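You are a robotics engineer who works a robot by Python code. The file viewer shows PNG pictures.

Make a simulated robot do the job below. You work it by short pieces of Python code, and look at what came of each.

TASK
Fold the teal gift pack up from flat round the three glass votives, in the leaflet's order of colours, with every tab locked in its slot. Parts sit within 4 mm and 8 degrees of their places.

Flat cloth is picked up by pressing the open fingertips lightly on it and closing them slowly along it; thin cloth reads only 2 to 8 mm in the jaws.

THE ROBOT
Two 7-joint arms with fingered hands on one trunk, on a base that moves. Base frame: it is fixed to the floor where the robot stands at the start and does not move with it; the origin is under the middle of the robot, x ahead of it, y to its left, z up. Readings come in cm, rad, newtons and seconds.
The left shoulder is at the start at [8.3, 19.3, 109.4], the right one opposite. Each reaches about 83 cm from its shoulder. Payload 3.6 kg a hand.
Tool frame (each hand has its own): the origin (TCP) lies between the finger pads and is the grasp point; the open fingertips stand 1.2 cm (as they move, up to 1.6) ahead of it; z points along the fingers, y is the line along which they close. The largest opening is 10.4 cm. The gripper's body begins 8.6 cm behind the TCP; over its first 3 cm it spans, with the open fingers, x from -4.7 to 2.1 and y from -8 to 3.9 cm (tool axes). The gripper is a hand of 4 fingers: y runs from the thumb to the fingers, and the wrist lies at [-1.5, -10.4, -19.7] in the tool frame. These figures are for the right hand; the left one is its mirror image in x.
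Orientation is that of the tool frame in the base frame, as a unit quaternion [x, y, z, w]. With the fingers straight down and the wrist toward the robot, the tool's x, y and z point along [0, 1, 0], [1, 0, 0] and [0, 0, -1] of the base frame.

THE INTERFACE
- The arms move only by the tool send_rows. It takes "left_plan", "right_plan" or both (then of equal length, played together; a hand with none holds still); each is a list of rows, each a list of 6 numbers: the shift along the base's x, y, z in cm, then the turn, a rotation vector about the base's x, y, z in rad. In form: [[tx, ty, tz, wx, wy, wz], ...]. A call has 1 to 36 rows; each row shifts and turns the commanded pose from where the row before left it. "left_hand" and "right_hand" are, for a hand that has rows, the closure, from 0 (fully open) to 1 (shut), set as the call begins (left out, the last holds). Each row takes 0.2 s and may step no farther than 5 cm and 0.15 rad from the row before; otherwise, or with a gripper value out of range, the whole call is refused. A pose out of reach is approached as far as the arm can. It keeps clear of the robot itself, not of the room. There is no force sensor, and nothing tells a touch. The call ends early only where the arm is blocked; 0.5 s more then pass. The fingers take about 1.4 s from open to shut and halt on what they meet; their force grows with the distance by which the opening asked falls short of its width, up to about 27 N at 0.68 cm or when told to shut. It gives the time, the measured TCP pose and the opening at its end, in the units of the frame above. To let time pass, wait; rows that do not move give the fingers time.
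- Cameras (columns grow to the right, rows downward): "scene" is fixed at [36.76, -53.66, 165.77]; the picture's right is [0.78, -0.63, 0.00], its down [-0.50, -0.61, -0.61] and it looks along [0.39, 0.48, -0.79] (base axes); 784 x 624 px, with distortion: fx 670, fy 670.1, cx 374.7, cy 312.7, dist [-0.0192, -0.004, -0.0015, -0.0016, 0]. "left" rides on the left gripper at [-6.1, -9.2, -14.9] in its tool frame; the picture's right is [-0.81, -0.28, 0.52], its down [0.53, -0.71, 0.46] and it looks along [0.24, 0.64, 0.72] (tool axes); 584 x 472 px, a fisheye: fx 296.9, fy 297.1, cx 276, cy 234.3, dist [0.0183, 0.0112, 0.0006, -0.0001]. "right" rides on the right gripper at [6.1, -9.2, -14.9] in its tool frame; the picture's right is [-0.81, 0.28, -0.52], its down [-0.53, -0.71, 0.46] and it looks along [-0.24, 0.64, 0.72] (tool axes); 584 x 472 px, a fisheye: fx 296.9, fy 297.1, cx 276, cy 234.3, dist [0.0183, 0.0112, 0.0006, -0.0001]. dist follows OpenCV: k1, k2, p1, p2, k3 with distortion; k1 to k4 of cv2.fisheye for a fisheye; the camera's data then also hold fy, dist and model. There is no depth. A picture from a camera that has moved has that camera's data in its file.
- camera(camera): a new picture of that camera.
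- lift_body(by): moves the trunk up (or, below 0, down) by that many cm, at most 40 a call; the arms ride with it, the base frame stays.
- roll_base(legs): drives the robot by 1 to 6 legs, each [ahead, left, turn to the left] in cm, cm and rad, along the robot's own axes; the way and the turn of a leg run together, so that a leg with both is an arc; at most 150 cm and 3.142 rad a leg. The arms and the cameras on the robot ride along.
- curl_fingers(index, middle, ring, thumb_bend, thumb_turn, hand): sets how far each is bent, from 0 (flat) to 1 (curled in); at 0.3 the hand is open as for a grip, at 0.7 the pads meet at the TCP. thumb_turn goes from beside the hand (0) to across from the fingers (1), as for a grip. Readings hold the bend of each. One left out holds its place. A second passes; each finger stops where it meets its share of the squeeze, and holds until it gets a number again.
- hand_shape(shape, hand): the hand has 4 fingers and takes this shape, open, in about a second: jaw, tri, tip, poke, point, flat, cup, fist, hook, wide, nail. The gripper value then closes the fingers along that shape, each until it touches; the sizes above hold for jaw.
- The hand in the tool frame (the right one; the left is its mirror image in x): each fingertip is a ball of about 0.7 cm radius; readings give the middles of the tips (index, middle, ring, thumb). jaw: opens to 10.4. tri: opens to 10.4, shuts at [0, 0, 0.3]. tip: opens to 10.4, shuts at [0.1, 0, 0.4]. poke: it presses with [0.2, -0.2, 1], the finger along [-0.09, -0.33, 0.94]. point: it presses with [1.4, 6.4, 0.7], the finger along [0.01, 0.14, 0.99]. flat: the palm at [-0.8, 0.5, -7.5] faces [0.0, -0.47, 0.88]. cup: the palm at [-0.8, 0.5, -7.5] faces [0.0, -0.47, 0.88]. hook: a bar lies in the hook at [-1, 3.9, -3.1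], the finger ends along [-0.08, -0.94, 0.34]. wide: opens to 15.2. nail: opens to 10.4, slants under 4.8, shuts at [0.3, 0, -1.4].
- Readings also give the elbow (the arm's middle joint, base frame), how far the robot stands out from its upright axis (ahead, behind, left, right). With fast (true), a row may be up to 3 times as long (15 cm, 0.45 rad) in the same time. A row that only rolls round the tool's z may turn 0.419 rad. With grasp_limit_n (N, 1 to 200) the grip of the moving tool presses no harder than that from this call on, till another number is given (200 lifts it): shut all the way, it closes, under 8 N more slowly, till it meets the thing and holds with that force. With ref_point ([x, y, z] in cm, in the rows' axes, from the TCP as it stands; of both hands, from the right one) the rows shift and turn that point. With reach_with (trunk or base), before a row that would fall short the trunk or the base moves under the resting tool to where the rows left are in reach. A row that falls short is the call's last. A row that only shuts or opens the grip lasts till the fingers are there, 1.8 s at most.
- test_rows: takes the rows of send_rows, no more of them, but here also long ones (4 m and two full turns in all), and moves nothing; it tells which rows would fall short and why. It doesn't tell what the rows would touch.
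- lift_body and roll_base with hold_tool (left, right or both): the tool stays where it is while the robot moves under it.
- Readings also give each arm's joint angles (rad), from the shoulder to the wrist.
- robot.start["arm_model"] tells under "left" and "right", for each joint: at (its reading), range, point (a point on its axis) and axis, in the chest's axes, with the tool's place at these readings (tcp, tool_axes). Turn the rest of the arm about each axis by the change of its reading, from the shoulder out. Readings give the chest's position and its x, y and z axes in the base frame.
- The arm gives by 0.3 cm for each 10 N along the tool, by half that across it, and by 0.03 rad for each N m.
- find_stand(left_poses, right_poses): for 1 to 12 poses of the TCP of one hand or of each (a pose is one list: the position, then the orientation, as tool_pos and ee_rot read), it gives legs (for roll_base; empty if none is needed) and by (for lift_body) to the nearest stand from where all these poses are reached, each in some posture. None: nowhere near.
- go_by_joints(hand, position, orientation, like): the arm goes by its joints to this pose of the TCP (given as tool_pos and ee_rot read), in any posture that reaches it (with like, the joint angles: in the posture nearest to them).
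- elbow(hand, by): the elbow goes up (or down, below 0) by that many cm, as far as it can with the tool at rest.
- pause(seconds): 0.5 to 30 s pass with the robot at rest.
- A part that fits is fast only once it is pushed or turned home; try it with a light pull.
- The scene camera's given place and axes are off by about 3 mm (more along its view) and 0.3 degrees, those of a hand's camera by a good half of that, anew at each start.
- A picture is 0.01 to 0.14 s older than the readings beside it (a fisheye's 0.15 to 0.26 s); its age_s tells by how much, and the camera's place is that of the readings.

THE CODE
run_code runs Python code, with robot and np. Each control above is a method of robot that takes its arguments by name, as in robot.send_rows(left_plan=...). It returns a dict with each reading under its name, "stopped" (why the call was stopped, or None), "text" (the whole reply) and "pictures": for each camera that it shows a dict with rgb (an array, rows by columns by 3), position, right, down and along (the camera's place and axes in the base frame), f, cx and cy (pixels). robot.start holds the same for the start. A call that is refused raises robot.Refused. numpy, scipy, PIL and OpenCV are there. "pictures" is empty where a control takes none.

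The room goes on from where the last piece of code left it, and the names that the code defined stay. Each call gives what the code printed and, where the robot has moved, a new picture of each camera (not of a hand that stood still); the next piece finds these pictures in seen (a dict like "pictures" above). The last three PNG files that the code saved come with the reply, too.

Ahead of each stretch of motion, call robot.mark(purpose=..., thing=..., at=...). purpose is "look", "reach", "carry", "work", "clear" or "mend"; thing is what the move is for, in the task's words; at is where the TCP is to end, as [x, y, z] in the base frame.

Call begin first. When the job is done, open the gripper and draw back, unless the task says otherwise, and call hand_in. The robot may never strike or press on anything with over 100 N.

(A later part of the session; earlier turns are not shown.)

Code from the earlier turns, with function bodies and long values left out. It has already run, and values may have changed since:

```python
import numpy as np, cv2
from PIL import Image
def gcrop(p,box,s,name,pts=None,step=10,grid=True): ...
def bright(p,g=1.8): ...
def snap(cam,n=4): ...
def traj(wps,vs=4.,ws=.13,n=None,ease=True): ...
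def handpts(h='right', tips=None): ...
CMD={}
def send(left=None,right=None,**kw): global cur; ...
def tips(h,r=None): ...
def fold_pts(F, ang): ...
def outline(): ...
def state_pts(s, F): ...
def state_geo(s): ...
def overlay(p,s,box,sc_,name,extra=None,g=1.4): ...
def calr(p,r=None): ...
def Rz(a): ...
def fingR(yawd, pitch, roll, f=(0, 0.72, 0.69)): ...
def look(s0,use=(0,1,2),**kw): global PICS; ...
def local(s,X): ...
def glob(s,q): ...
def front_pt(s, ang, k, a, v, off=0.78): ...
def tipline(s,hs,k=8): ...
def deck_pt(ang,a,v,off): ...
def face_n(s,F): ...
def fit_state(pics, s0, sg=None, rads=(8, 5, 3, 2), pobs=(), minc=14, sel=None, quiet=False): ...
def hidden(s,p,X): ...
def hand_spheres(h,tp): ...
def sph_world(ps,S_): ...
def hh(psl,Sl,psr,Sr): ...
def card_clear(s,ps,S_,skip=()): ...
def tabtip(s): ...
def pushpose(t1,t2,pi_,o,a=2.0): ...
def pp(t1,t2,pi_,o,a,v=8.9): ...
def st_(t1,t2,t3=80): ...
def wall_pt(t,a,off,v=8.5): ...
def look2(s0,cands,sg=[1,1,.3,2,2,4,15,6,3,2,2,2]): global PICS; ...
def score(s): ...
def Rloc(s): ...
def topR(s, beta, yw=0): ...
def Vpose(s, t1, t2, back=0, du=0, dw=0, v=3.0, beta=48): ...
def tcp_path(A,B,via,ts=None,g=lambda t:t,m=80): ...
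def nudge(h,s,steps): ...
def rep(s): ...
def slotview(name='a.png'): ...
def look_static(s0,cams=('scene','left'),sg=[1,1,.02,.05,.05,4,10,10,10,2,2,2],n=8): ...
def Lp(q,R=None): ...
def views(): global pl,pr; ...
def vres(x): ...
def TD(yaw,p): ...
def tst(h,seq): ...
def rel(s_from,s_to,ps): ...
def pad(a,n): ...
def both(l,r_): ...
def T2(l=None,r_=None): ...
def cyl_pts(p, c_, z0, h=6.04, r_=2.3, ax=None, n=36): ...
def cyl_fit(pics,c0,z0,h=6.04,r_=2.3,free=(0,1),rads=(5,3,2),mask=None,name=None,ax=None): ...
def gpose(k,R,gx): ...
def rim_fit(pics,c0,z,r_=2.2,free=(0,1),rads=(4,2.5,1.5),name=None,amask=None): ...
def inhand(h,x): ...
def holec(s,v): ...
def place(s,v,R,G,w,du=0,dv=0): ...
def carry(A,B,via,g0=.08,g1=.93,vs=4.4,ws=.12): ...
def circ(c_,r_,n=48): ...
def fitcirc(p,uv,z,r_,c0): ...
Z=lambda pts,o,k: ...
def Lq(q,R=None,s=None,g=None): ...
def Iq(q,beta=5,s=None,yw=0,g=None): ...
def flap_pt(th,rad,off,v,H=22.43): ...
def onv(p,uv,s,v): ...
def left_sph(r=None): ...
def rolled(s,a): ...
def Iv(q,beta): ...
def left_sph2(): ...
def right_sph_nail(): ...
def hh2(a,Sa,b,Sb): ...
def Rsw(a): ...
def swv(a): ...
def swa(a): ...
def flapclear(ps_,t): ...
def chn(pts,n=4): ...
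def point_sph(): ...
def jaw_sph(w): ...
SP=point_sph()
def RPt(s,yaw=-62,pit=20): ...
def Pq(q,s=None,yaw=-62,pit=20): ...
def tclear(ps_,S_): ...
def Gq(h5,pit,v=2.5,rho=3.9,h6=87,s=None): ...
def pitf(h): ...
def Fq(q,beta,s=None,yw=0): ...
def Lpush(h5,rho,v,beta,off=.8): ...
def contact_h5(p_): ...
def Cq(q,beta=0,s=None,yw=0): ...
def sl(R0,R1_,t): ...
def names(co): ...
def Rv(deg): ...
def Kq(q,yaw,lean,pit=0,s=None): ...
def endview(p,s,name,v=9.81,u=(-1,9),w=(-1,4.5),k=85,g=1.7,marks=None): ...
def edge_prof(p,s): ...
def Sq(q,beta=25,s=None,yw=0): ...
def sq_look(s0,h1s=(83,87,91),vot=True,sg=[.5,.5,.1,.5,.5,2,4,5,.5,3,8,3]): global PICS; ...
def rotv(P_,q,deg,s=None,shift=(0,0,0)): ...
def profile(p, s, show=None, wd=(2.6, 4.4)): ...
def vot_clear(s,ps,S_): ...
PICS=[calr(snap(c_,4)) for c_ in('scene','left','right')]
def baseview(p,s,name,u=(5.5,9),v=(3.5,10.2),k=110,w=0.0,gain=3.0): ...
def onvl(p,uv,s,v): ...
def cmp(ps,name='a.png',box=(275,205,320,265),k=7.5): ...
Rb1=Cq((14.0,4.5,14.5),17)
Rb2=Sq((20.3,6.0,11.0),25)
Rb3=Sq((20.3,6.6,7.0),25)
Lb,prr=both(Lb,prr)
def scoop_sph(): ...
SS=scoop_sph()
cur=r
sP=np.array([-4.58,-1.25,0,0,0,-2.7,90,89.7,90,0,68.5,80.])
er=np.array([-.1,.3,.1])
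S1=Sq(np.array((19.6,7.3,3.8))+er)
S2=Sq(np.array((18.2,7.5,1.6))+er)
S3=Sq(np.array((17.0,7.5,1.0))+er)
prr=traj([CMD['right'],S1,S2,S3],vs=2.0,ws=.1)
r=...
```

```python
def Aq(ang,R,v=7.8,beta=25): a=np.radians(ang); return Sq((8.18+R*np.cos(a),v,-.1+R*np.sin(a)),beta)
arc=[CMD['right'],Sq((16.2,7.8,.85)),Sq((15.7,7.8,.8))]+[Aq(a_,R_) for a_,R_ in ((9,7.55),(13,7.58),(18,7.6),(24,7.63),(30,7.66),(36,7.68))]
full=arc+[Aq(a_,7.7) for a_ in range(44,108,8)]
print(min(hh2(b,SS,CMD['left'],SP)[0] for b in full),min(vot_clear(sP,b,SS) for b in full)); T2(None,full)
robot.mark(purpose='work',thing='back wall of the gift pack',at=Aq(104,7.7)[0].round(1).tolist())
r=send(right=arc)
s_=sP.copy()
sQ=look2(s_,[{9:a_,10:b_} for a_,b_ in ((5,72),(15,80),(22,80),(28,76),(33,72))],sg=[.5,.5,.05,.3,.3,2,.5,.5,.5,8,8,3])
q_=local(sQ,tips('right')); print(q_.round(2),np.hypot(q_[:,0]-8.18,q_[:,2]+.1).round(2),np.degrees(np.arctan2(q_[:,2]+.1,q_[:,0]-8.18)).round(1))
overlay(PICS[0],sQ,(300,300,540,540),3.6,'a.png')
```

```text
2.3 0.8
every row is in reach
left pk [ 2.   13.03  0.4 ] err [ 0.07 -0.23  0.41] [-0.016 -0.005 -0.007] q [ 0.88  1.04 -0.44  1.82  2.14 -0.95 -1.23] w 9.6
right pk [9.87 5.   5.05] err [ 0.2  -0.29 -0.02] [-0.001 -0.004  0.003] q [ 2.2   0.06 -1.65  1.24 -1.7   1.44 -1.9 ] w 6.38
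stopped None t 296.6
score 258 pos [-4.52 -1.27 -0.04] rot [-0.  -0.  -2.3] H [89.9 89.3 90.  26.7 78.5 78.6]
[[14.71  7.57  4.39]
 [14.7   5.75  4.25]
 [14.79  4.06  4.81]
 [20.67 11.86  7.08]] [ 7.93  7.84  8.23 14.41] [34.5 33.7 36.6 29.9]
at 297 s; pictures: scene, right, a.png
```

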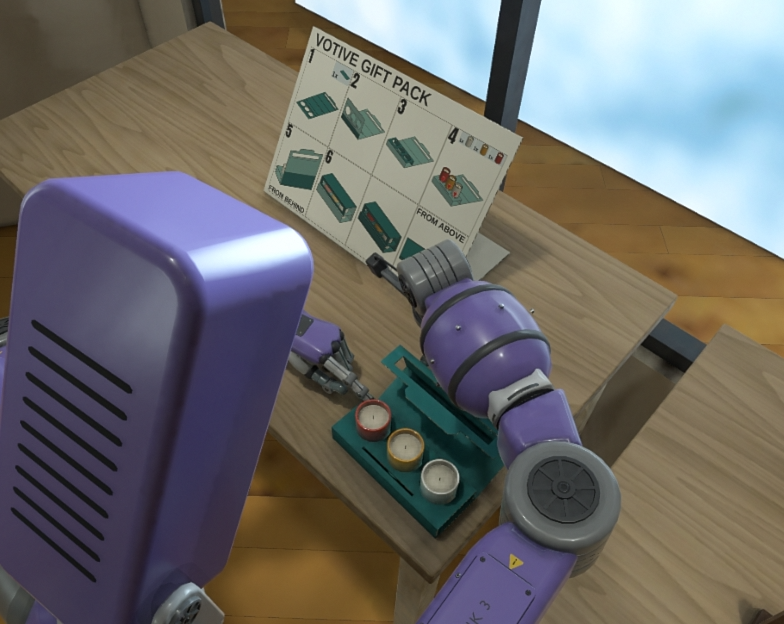

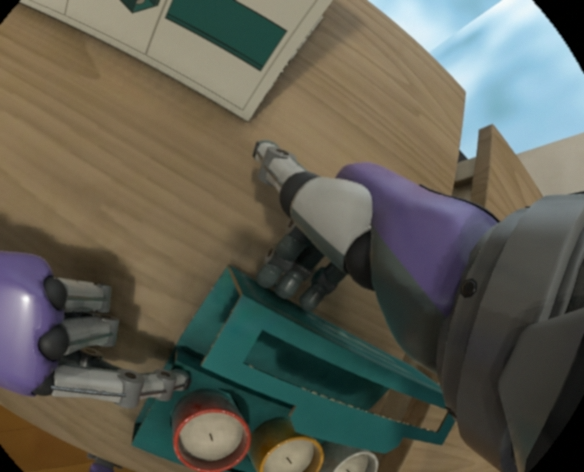

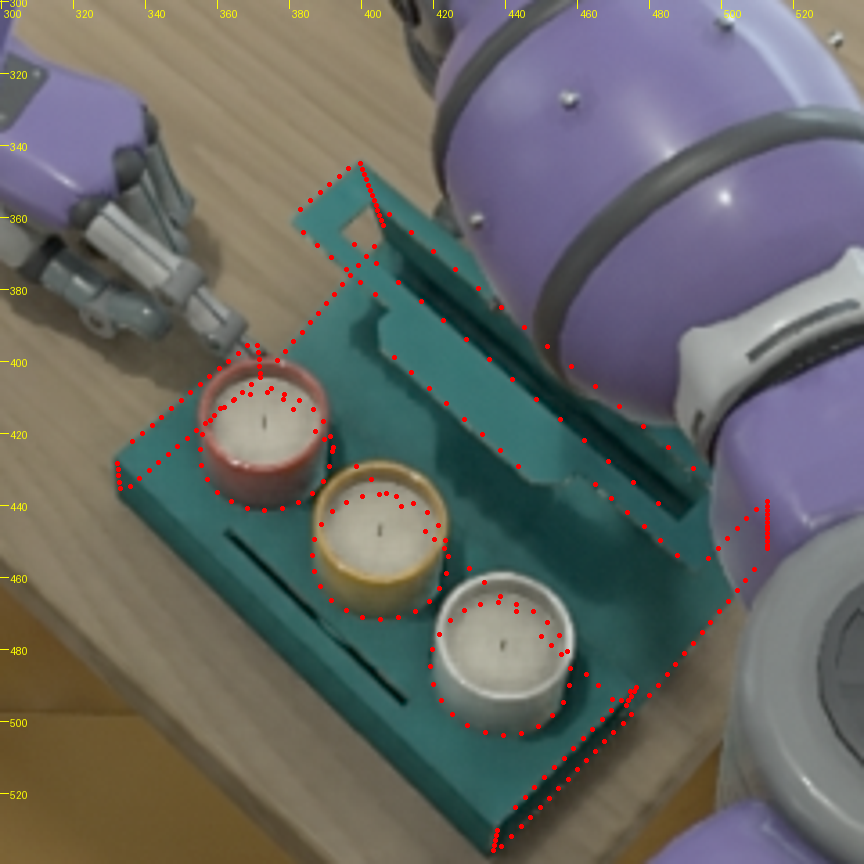

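```python
arc=[CMD['right']]+[Aq(a_,R_) for a_,R_ in ((42,7.66),(49,7.65),(56,7.63),(63,7.62))]
r=send(right=arc)
s_=sP.copy()
sQ=look2(s_,[{9:a_,10:b_} for a_,b_ in ((50,82),(55,78),(59,74))],sg=[.5,.5,.05,.3,.3,2,.5,.5,.5,8,8,3])
q_=local(sQ,tips('right')); print(q_.round(2),np.hypot(q_[:,0]-8.18,q_[:,2]+.1).round(2),np.degrees(np.arctan2(q_[:,2]+.1,q_[:,0]-8.18)).round(1))
for h4 in (sQ[9],62,66,70,74,78,85,95,100):
    s_=sQ.copy(); s_[9]=h4; print(round(h4),local(s_,state_pts(s_,np.array([[27.5,0.],[22.43,0]])))[:,[0,2]].round(2).tolist())
overlay(PICS[1],sQ,(180,70,400,270),4,'a.png')
```

```text
left pk [ 1.95 12.97  0.4 ] err [ 0.03 -0.28  0.41] [-0.016 -0.005 -0.007] q [ 0.88  1.04 -0.44  1.81  2.14 -0.95 -1.24] w 9.6
right pk [7.35 5.11 7.57] err [ 0.43 -0.31  0.22] [-0.    -0.005 -0.   ] q [ 2.24  0.1  -1.63  1.37 -1.68  1.49 -1.81] w 6.44
stopped None t 297.9
score 339 pos [-4.57 -1.23 -0.04] rot [ 0.1  0.1 -2.4] H [90.  89.4 90.  51.3 92.2 78. ]
[[12.14  7.46  6.99]
 [12.39  5.85  6.74]
 [12.28  4.06  7.34]
 [18.17 11.86  9.62]] [ 8.12  8.03  8.5  13.94] [60.8 58.4 61.1 44.2]
51 [[3.01, 6.42], [6.8, 9.78]]
62 [[1.91, 5.35], [5.02, 9.36]]
66 [[1.56, 4.9], [4.37, 9.12]]
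70 [[1.23, 4.43], [3.75, 8.83]]
74 [[0.94, 3.93], [3.14, 8.5]]
78 [[0.68, 3.42], [2.56, 8.12]]
85 [[0.32, 2.48], [1.61, 7.38]]
95 [[0.01, 1.07], [0.43, 6.13]]
100 [[-0.05, 0.36], [-0.07, 5.43]]
at 298 s; pictures: scene, right, a.png
```

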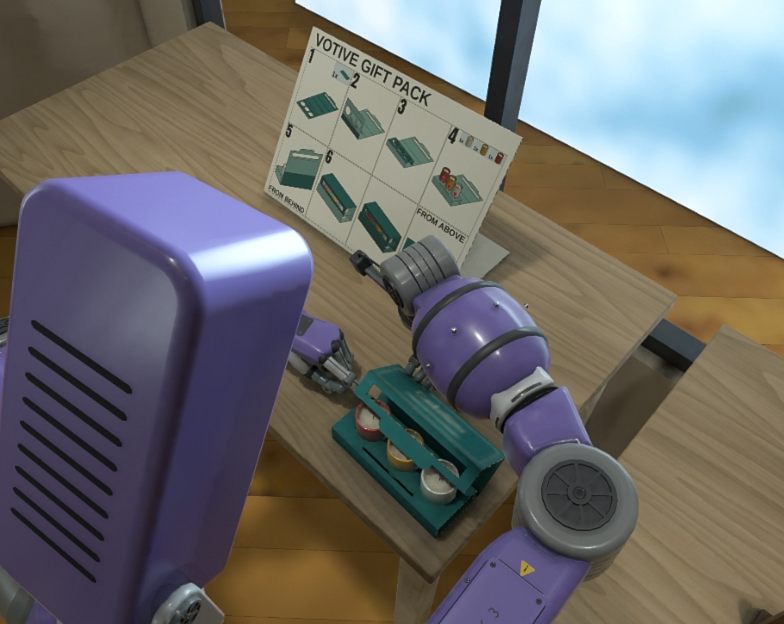

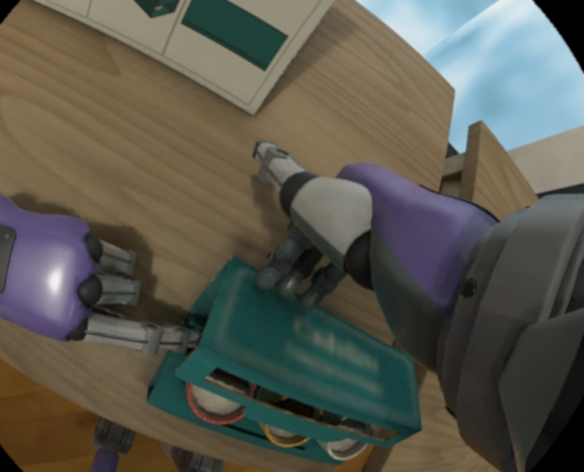

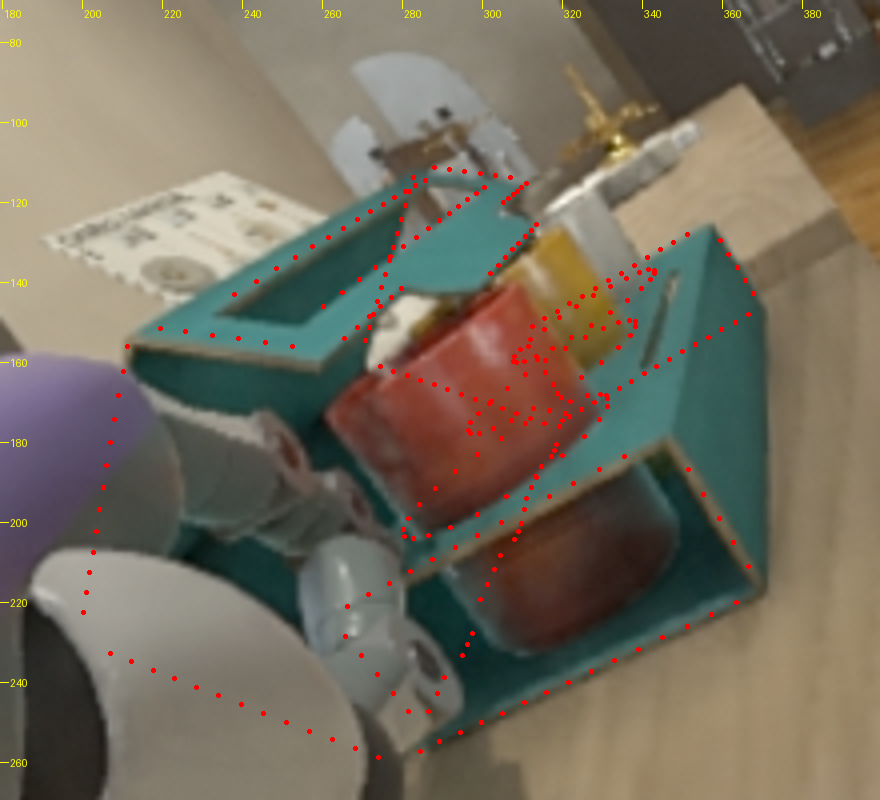

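```python
r=send(right=[CMD['right'],Aq(63,7.8),Aq(63,7.95)])
def h4look(c):
    s_=look2(sP.copy(),[{9:a_,10:b_} for a_,b_ in c],sg=[.5,.5,.05,.3,.3,2,.5,.5,.5,8,8,3])
    q_=local(s_,tips('right'))[:3]; print(q_.round(2).tolist(),np.hypot(q_[:,0]-8.18,q_[:,2]+.1).round(2),np.degrees(np.arctan2(q_[:,2]+.1,q_[:,0]-8.18)).round(1))
    print('flap tip, corner',local(s_,state_pts(s_,np.array([[27.5,0.],[22.43,0]])))[:,[0,2]].round(2).tolist()); return s_
sQ=h4look(((48,90),(51,84),(53,78)))
overlay(PICS[1],sQ,(180,70,400,270),4,'a.png')
```

```text
left pk [ 1.95 12.96  0.41] err [ 0.03 -0.29  0.42] [-0.017 -0.006 -0.002] q [ 0.88  1.04 -0.44  1.81  2.14 -0.95 -1.23] w 9.6
right pk [7.25 5.2  7.57] err [ 0.18 -0.21 -0.07] [-0.002 -0.001 -0.   ] q [ 2.24  0.09 -1.62  1.36 -1.67  1.5  -1.82] w 6.45
stopped None t 298.8
score 337 pos [-4.57 -1.24 -0.01] rot [ 0.   0.1 -2.6] H [ 90.   89.3 117.5  51.2  87.7  77. ]
[[12.02, 7.58, 6.96], [12.28, 5.97, 6.71], [12.17, 4.18, 7.31]] [8.04 7.95 8.42] [61.4 59.  61.7]
flap tip, corner [[3.08, 7.26], [7.19, 10.23]]
at 299 s; pictures: scene, a.png
```

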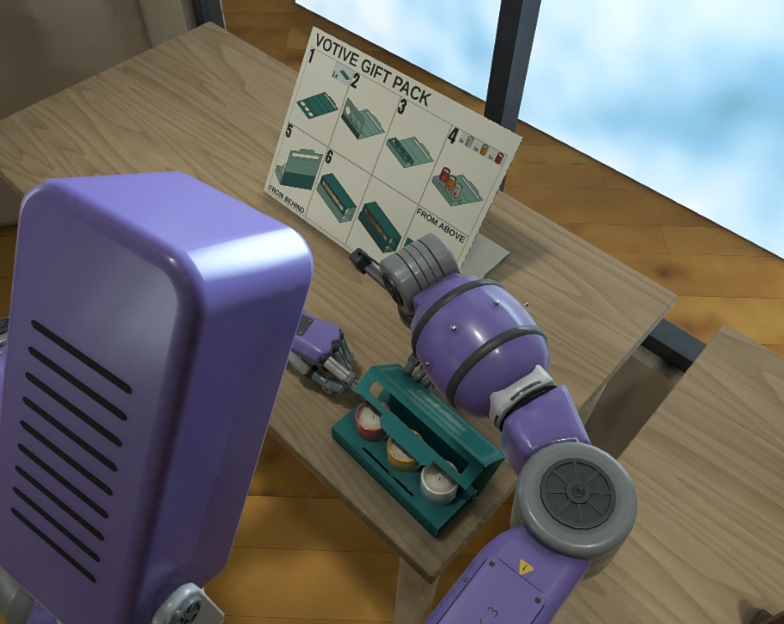

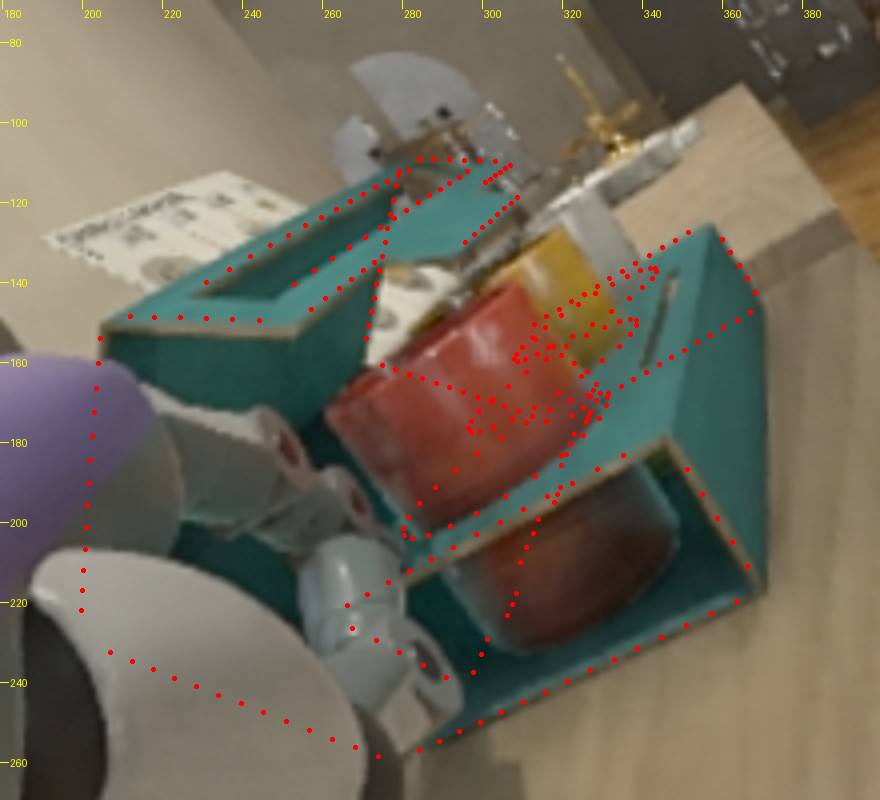

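```python
r=send(right=[CMD['right'],Aq(63.3,8.1),Aq(63.6,8.27)])
sQ=h4look(((48,86),(51,80),(53,76)))
```

```text
left pk [ 1.95 12.98  0.4 ] err [ 0.03 -0.27  0.41] [-0.017 -0.006 -0.002] q [ 0.88  1.04 -0.44  1.81  2.14 -0.95 -1.23] w 9.6
right pk [7.24 5.19 7.9 ] err [ 0.1  -0.21 -0.07] [-0.     0.     0.001] q [ 2.25  0.09 -1.62  1.36 -1.66  1.5  -1.82] w 6.45
stopped None t 299.7
score 336 pos [-4.56 -1.24 -0.01] rot [ 0.   0.2 -2.5] H [90.1 89.1 89.9 50.9 80.1 77.6]
[[12.0, 7.55, 7.31], [12.26, 5.78, 6.94], [12.15, 4.15, 7.66]] [8.34 8.13 8.71] [62.7 59.9 62.9]
flap tip, corner [[3.47, 8.48], [7.92, 10.91]]
at 300 s; pictures: scene, right
```

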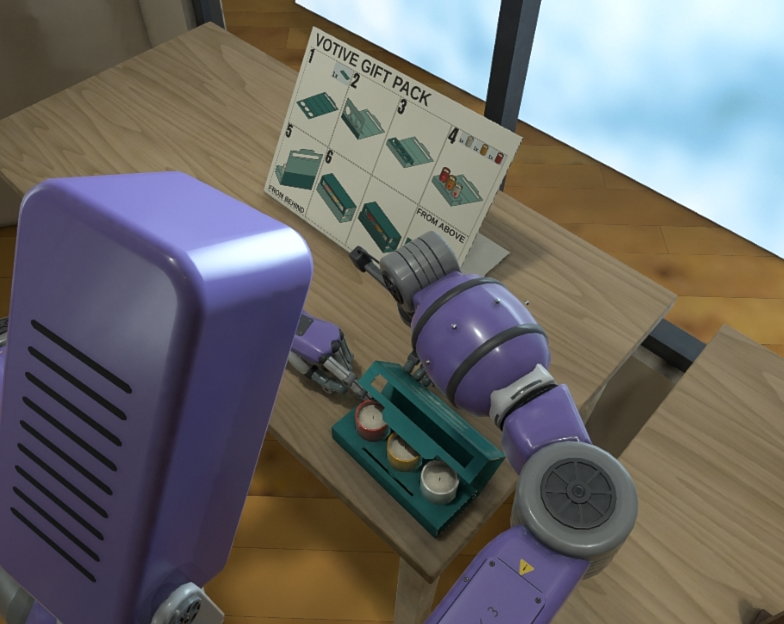

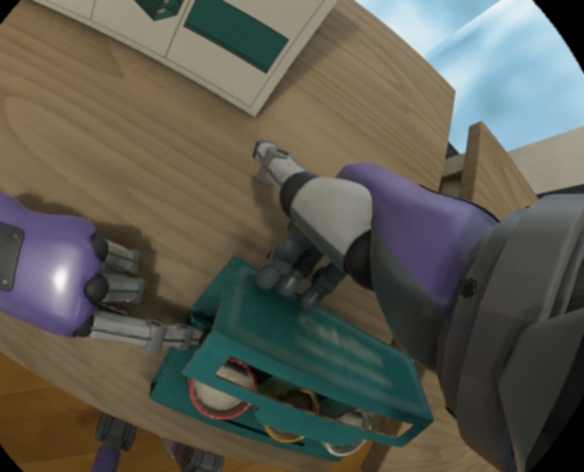

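```python
r=send(right=[CMD['right'],Aq(68,8.3),Aq(73,8.32),Aq(77,8.33)])
sQ=h4look(((62,84),(65,80),(67,76)))
```

```text
left pk [ 1.95 12.97  0.4 ] err [ 0.03 -0.28  0.41] [-0.017 -0.006 -0.002] q [ 0.88  1.04 -0.44  1.81  2.14 -0.95 -1.23] w 9.6
right pk [5.44 5.22 8.89] err [ 0.1  -0.27  0.22] [ 0.001 -0.001 -0.001] q [ 2.27  0.12 -1.61  1.45 -1.66  1.52 -1.76] w 6.45
stopped None t 300.9
score 319 pos [-4.58 -1.22 -0.01] rot [ 0.1  0.1 -2.5] H [90.  89.4 90.  65.5 81.  77.5]
[[10.23, 7.49, 8.28], [10.48, 5.72, 7.9], [10.37, 4.09, 8.63]] [8.63 8.33 9.  ] [76.3 73.9 75.9]
flap tip, corner [[1.47, 6.86], [5.11, 10.39]]
at 301 s; pictures: scene, right
```

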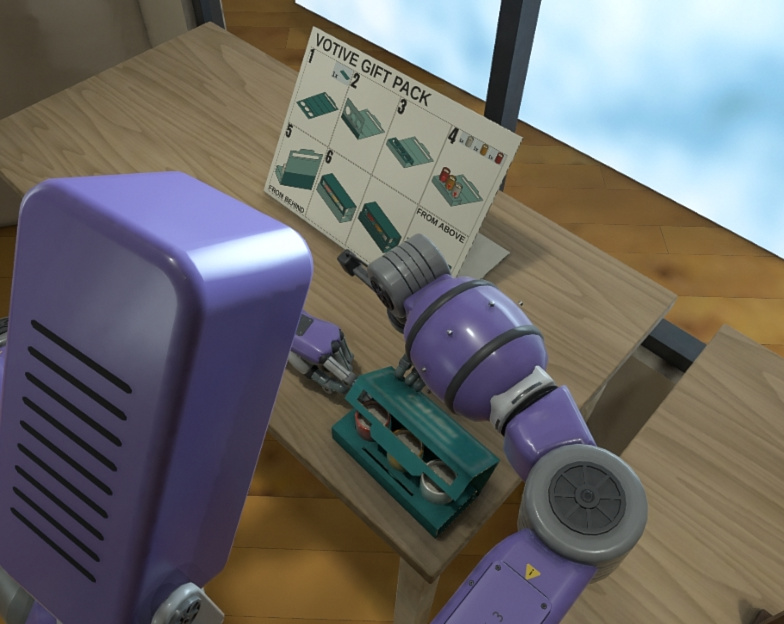

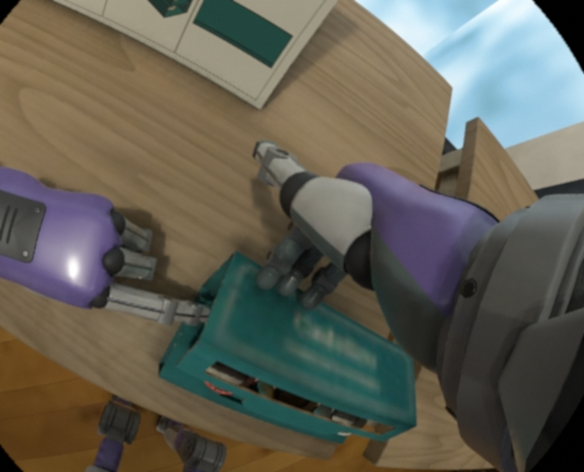

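```python
r=send(right=[CMD['right']]+[Aq(a_,8.38) for a_ in (82,88,94,99)])
sQ=h4look(((84,85),(87,81),(89,77)))
overlay(PICS[1],sQ,(180,70,400,270),4,'a.png')
```

```text
left pk [ 1.94 13.    0.41] err [ 0.02 -0.25  0.42] [-0.016 -0.005 -0.007] q [ 0.88  1.04 -0.44  1.81  2.14 -0.95 -1.24] w 0.0
right pk [2.11 5.32 8.75] err [-0.04 -0.32 -0.08] [-0.     0.     0.002] q [ 2.27  0.14 -1.6   1.59 -1.66  1.54 -1.64] w 6.45
stopped None t 302.2
score 225 pos [-4.58 -1.19 -0.03] rot [ 0.2 -0.  -2.3] H [90.1 89.5 90.  92.3 81.2 77.9]
[[6.93, 7.41, 8.13], [7.02, 5.78, 7.96], [7.08, 4.01, 8.48]] [8.32 8.15 8.65] [98.6 98.2 97.3]
flap tip, corner [[-0.87, 3.05], [0.75, 7.86]]
at 302 s; pictures: scene, right, left, a.png
```

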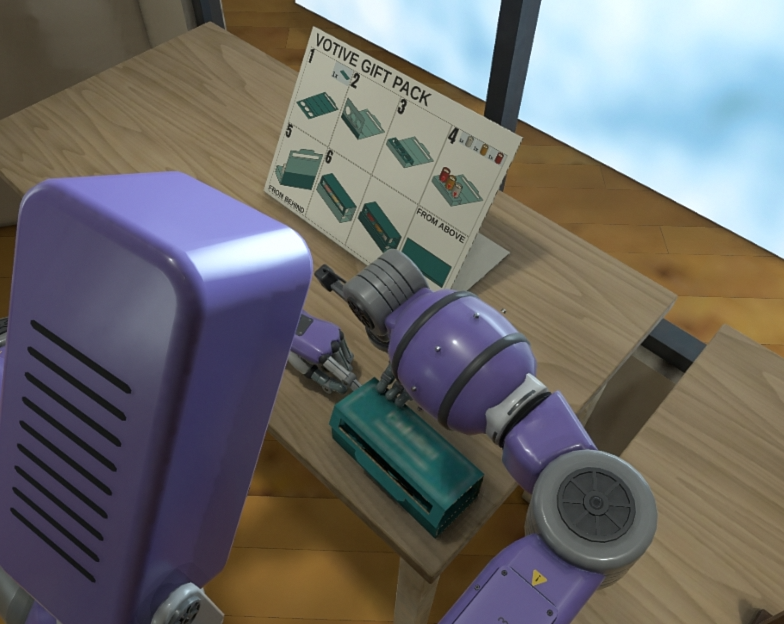

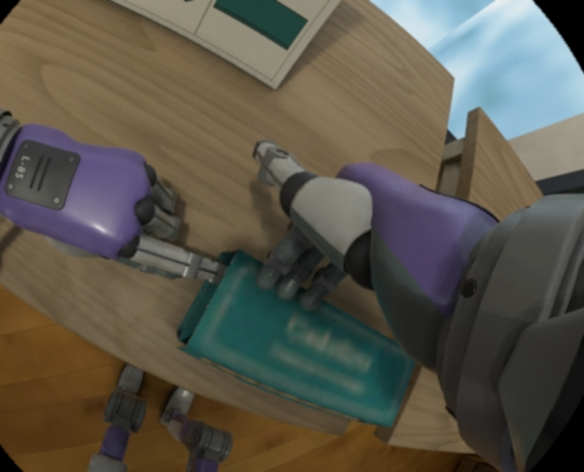

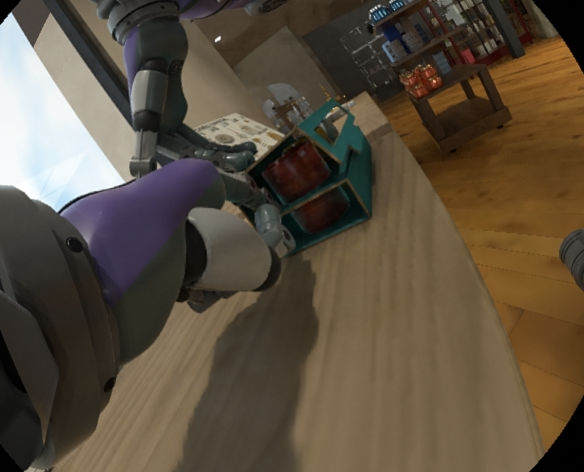

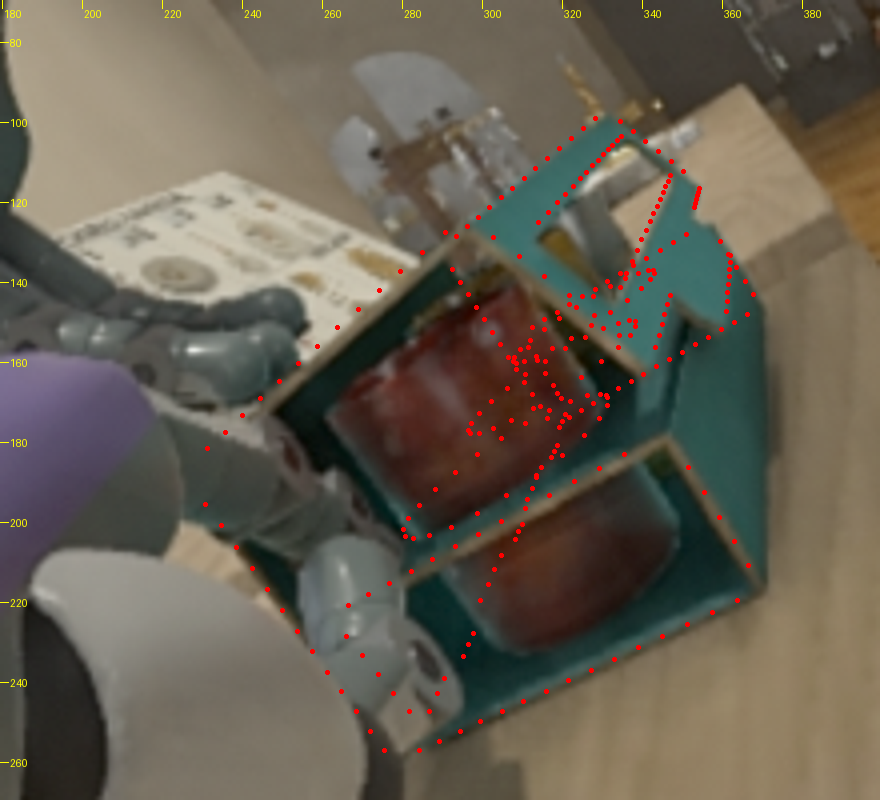

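```python
r=send(right=[CMD['right']]+[Aq(a_,R_) for a_,R_ in ((102.5,8.36),(105.5,8.33),(105.5,8.33),(101,8.33),(96,8.3),(91.5,8.25))])
sQ=h4look(((82,85),(85,82),(88,78)))
endview(PICS[1],sQ,'b.png',u=(-2,9),w=(-1,10),k=75)
```

```text
left pk [ 1.95 12.96  0.36] err [ 0.03 -0.29  0.37] [-0.016 -0.003 -0.003] q [ 0.88  1.04 -0.44  1.82  2.14 -0.95 -1.23] w 9.6
right pk [3.35 5.32 8.87] err [ 0.1  -0.27  0.06] [0.001 0.002 0.001] q [ 2.27  0.13 -1.6   1.53 -1.66  1.54 -1.69] w 6.47
stopped None t 303.8
score 276 pos [-4.52 -1.23 -0.02] rot [ 0.1 -0.2 -2.3] H [89.9 89.6 90.  83.5 81.4 79.3]
[[7.99, 7.5, 8.19], [7.81, 5.81, 8.18], [8.29, 4.09, 8.56]] [8.3  8.29 8.66] [91.3 92.6 89.3]
flap tip, corner [[-0.17, 4.32], [2.04, 8.89]]
at 304 s; pictures: scene, right, left, b.png
```

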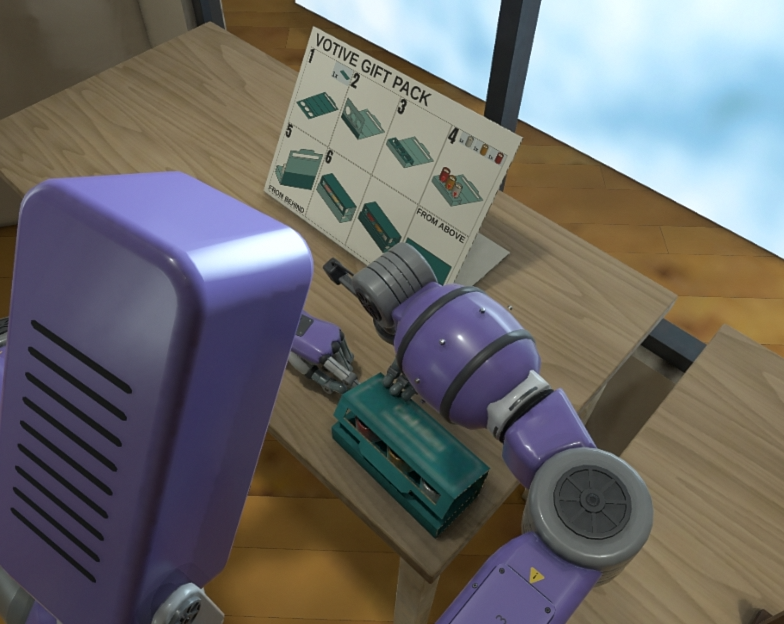

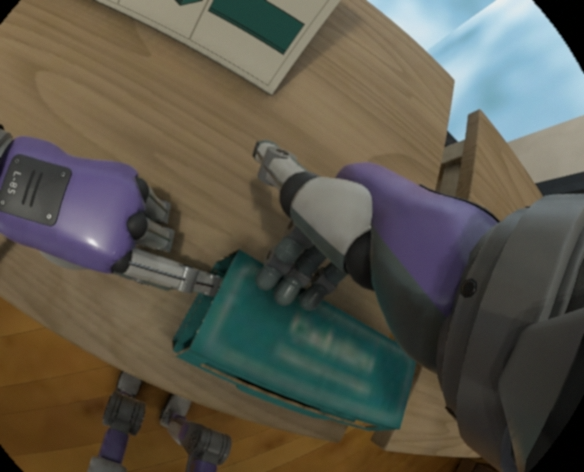

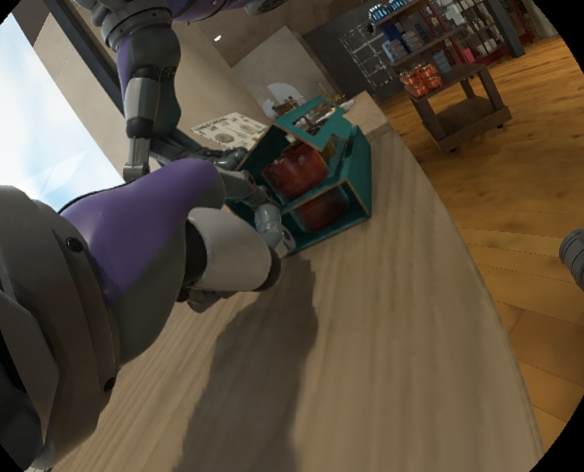

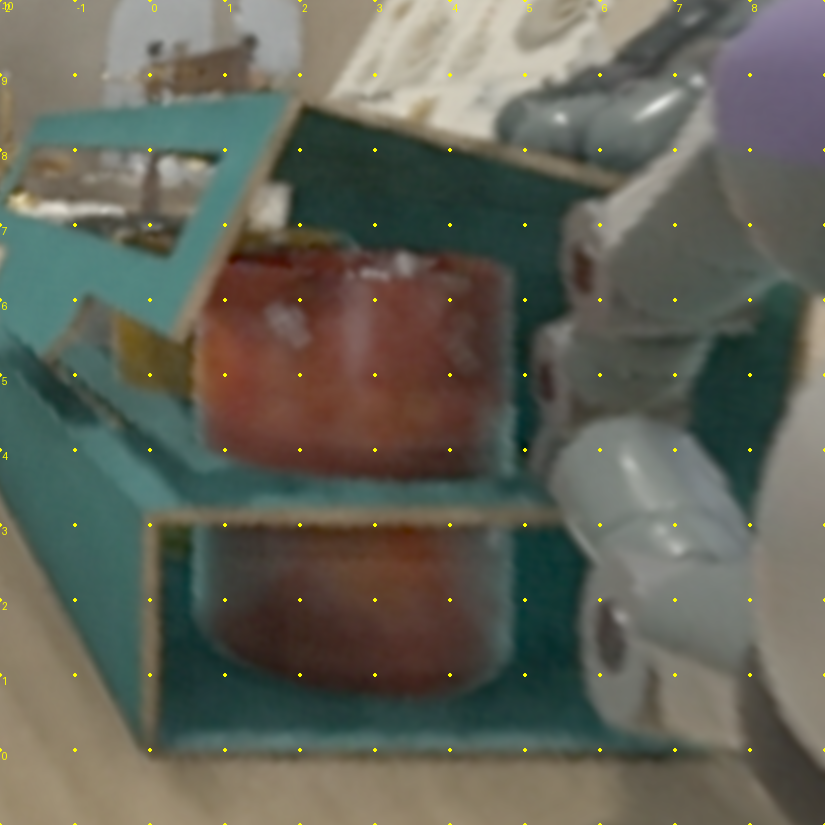

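```python
sP=np.array([-4.55,-1.22,0,0,0,-2.35,90,89.6,90,83.5,83,79.])
Lk=lambda q,pit=31,yaw=-72: Pq(q,yaw=yaw,pit=pit)
Le=[CMD['left'],Lk((6.05,9.35,4.1)),Lk((5.9,10.0,4.6)),Lk((5.2,11.3,5.1)),Lk((2.5,11.9,5.7)),Lk((-.8,11.4,6.2)),Lk((-1.6,10.0,6.2)),Lk((-1.2,9.05,6.1))]
pll=Le[:2]+traj(Le[1:],vs=1.5,ws=.1)[1:]
prr=[CMD['right'],Aq(91.5,8.08)]
pll,prr=both(pll,prr)
print(len(pll),[card_clear(sP,a,SP)[0] for a in pll],[vot_clear(sP,a,SP) for a in pll],min(hh2(b,SS,a,SP)[0] for a,b in zip(pll,prr)))
T2(pll,prr)
robot.mark(purpose='reach',thing='flap of the gift pack',at=Le[-1][0].round(1).tolist())
r=send(left=pll,right=prr)
def lidlook(c,sg=[.5,.5,.05,.3,.3,2,.3,.3,.3,6,6,8]):
    s_=look2(sP.copy(),[{9:a_,10:b_,11:c_} for a_,b_,c_ in c],sg=sg)
    print('flap tip, shoulder, corner',local(s_,state_pts(s_,np.array([[27.5,0.],[26.15,0],[22.43,0]])))[:,[0,2]].round(2).tolist(),'L',local(s_,tips('left'))[0].round(2),'R',local(s_,tips('right'))[:2].round(2).tolist()); return s_
sQ=lidlook(((83,84,79),(80,84,79),(83,81,79)))
overlay(PICS[1],sQ,(180,70,400,290),4,'a.png')
```

```text
12 [-0.7, 0.2, 0.7, 1.5, 2.0, 2.1, 1.4, 1.1, 1.4, 1.5, 1.3, 1.1] [0.6, 0.6, 1.1, 2.0, 2.4, 2.7, 3.2, 3.7, 4.1, 4.0, 3.4, 3.0] 2.5
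every row is in reach
left pk [-5.53 13.18  2.9 ] err [-0.06 -0.17 -0.04] [ 0.    -0.004  0.004] q [ 0.48  1.31 -0.2   2.13  2.3  -0.73 -1.29] w 0.01
right pk [3.42 5.53 8.77] err [ 0.18 -0.13  0.13] [ 0.001  0.001 -0.007] q [ 2.27  0.13 -1.6   1.53 -1.66  1.53 -1.68] w 6.47
stopped None t 306.4
score 247 pos [-4.61 -1.26 -0.03] rot [-0.  -0.1 -2.4] H [90.  89.6 90.  83.7 83.9 78.9]
flap tip, shoulder, corner [[-0.08, 3.92], [0.45, 5.16], [1.94, 8.57]] L [-1.2   8.93  6.11] R [[8.2, 7.72, 8.2], [8.0, 6.19, 8.16]]
at 306 s; pictures: scene, left, a.png
```

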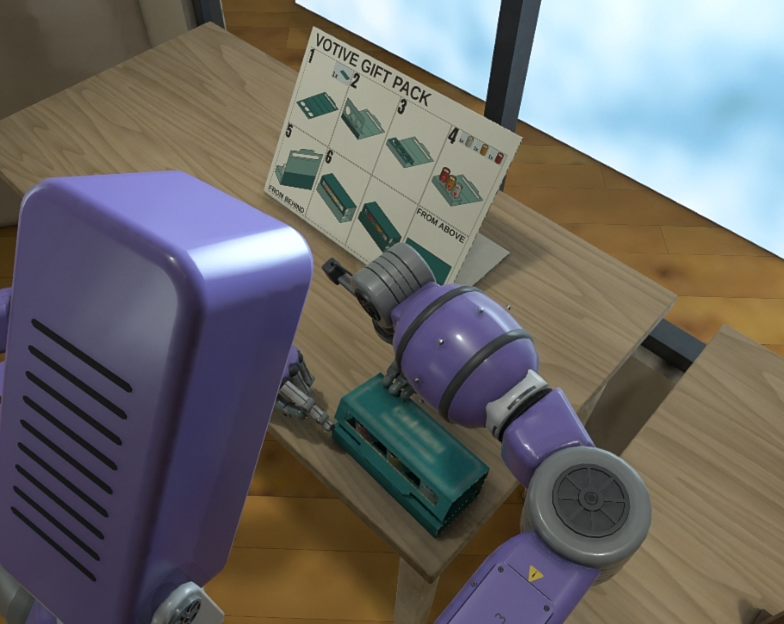

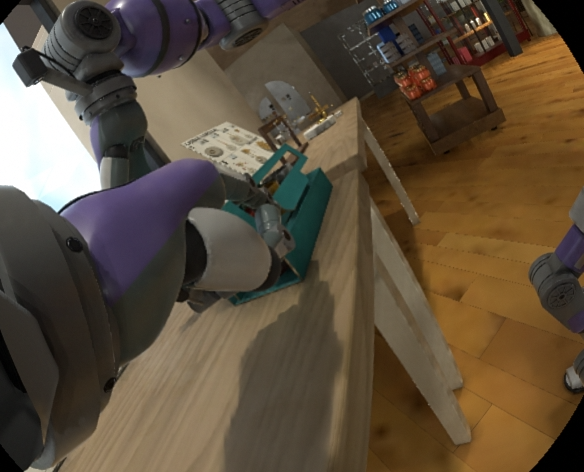

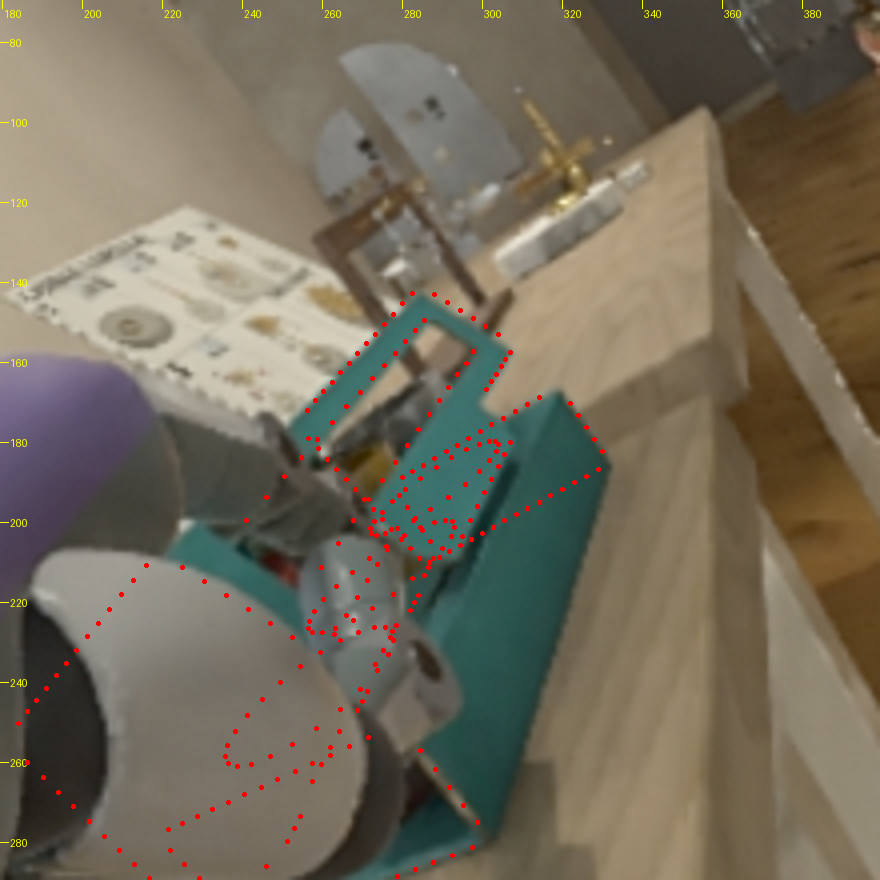

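```python
robot.mark(purpose='work',thing='flap tab of the gift pack',at=Lk((.4,9.05,5.7))[0].round(1).tolist())
r=send(left=[CMD['left'],Lk((-.65,9.05,6.0)),Lk((-.25,9.05,5.88)),Lk((.1,9.05,5.78)),Lk((.4,9.05,5.7))])
sQ=lidlook(((83,84,88),(82,86,88),(81,87,88),(83,84,84)))
overlay(PICS[1],sQ,(230,130,350,290),5.5,'a.png')
gcrop(bright(PICS[0],1.6),(320,380,500,545),5.2,'b.png',step=20)
gcrop(bright(PICS[1],1.6),(260,150,340,250),9,'c.png',step=20)
```

```text
left pk [-3.99 13.19  2.62] err [-0.12 -0.09  0.08] [ 0.    -0.004  0.004] q [ 0.61  1.24 -0.28  2.07  2.24 -0.79 -1.24] w 0.01
right pk [3.44 5.5  8.8 ] err [ 0.19 -0.16  0.16] [-0.001  0.    -0.007] q [ 2.27  0.13 -1.6   1.53 -1.66  1.53 -1.69] w 6.38
stopped None t 307.6
score 223 pos [-4.66 -1.21  0.19] rot [ 0.1  1.7 -2.4] H [90.  89.5 90.  83.5 85.1 82.4]
flap tip, shoulder, corner [[0.28, 3.65], [0.72, 4.93], [1.93, 8.44]] L [0.22 8.96 5.61] R [[8.15, 7.61, 8.17], [7.82, 6.12, 8.21]]
at 308 s; pictures: scene, left, a.png, b.png, c.png
```

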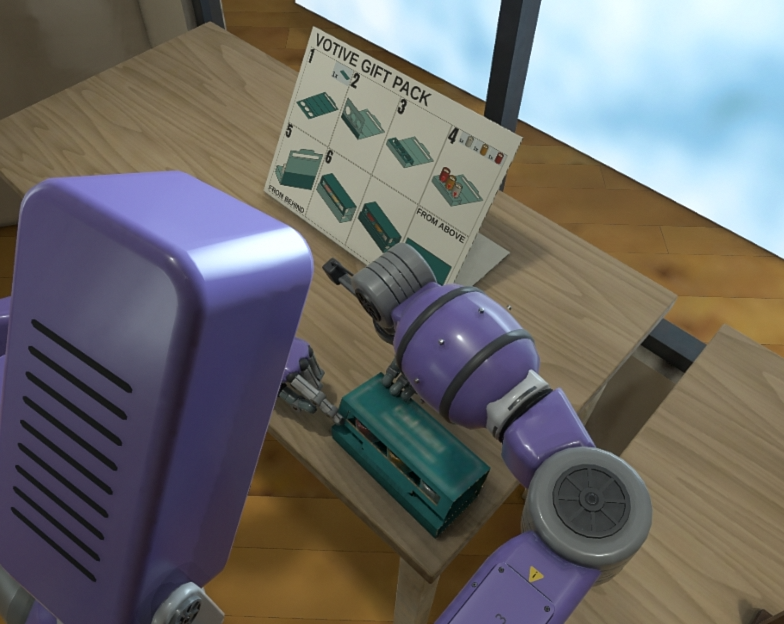

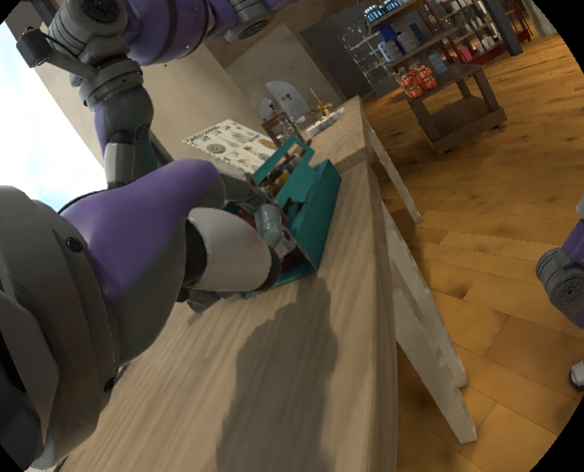

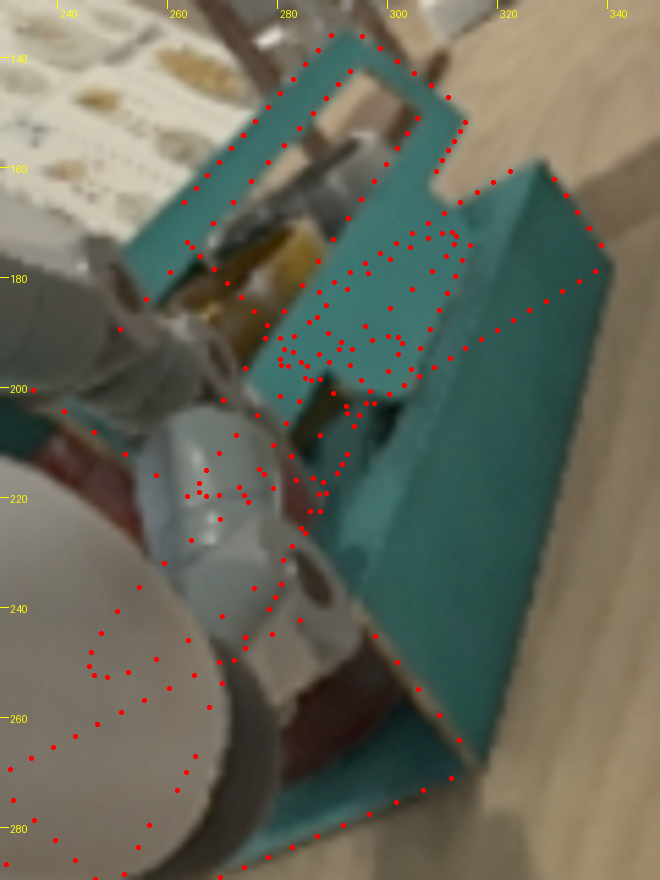

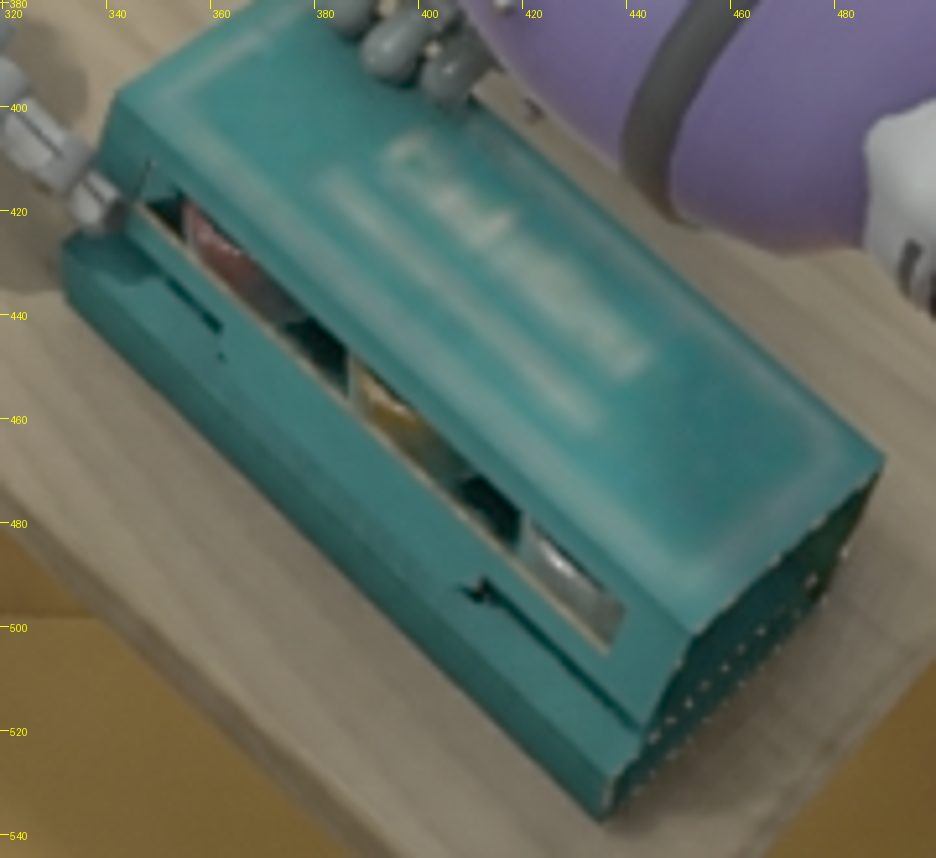

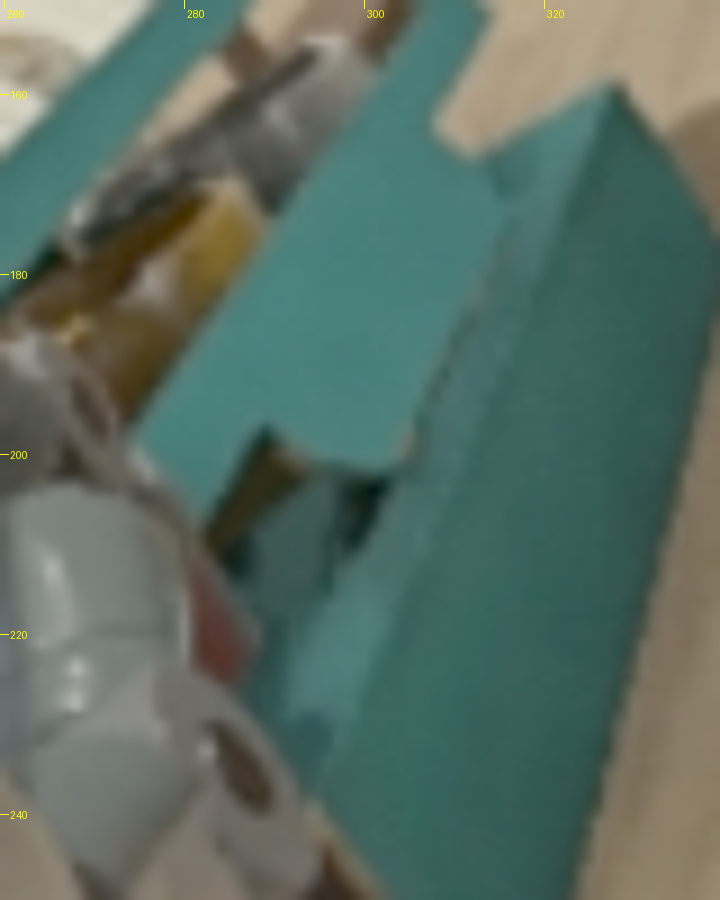

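```python
def lidlook(c,new=True,sg=[.1,.1,.02,.05,.05,.3,.1,.1,.1,6,6,8]):
    global PICS
    if new: PICS=[calr(snap(c_,4)) for c_ in('scene','left','right')]
    res_=[]
    for a_,b_,c_ in c:
        s_=sP.copy(); s_[9:]=a_,b_,c_; s_=fit_state(PICS,s_,sg=sg,quiet=True); res_.append((score(s_),s_))
    res_.sort(key=lambda t:-t[0])
    for sc_,s_ in res_[:3]: print(sc_,s_[:6].round(2),s_[9:].round(1),'tip, shoulder, corner',local(s_,state_pts(s_,np.array([[27.5,0.],[26.15,0],[22.43,0]])))[:,[0,2]].round(2).tolist())
    s_=res_[0][1]; print('L',local(s_,tips('left'))[0].round(2),'R',local(s_,tips('right'))[:2].round(2).tolist()); return s_
sQ=lidlook(((83,84,84),(82,86,86),(83,85,82)))
overlay(PICS[0],sQ,(320,360,500,545),5,'b.png')
print(local(sP,PICS[0]['position']).round(1),local(sP,PICS[1]['position']).round(1),local(sP,PICS[2]['position']).round(1))
gcrop(bright(PICS[2],1.5),(150,230,440,450),3.3,'c.png',step=20)
```

```text
211 [-4.62 -1.19  0.11  0.15  0.02 -2.36] [81.9 86.4 81.1] tip, shoulder, corner [[0.35, 3.71], [0.83, 4.97], [2.14, 8.45]]
197 [-4.6  -1.18  0.11  0.22  0.02 -2.21] [83.  85.1 84.1] tip, shoulder, corner [[0.45, 3.67], [0.87, 4.96], [2.01, 8.5]]
196 [-4.6  -1.18  0.11  0.22  0.02 -2.21] [83.  85.1 84.1] tip, shoulder, corner [[0.45, 3.67], [0.87, 4.96], [2.01, 8.5]]
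L [0.35 8.95 5.67] R [[8.35, 7.6, 8.0], [8.02, 6.11, 8.05]]
[-26.4 -25.3  84.2] [-10.6  27.6  10.7] [ 5.7 13.4 26.4]
at 308 s; pictures: b.png, c.png
```

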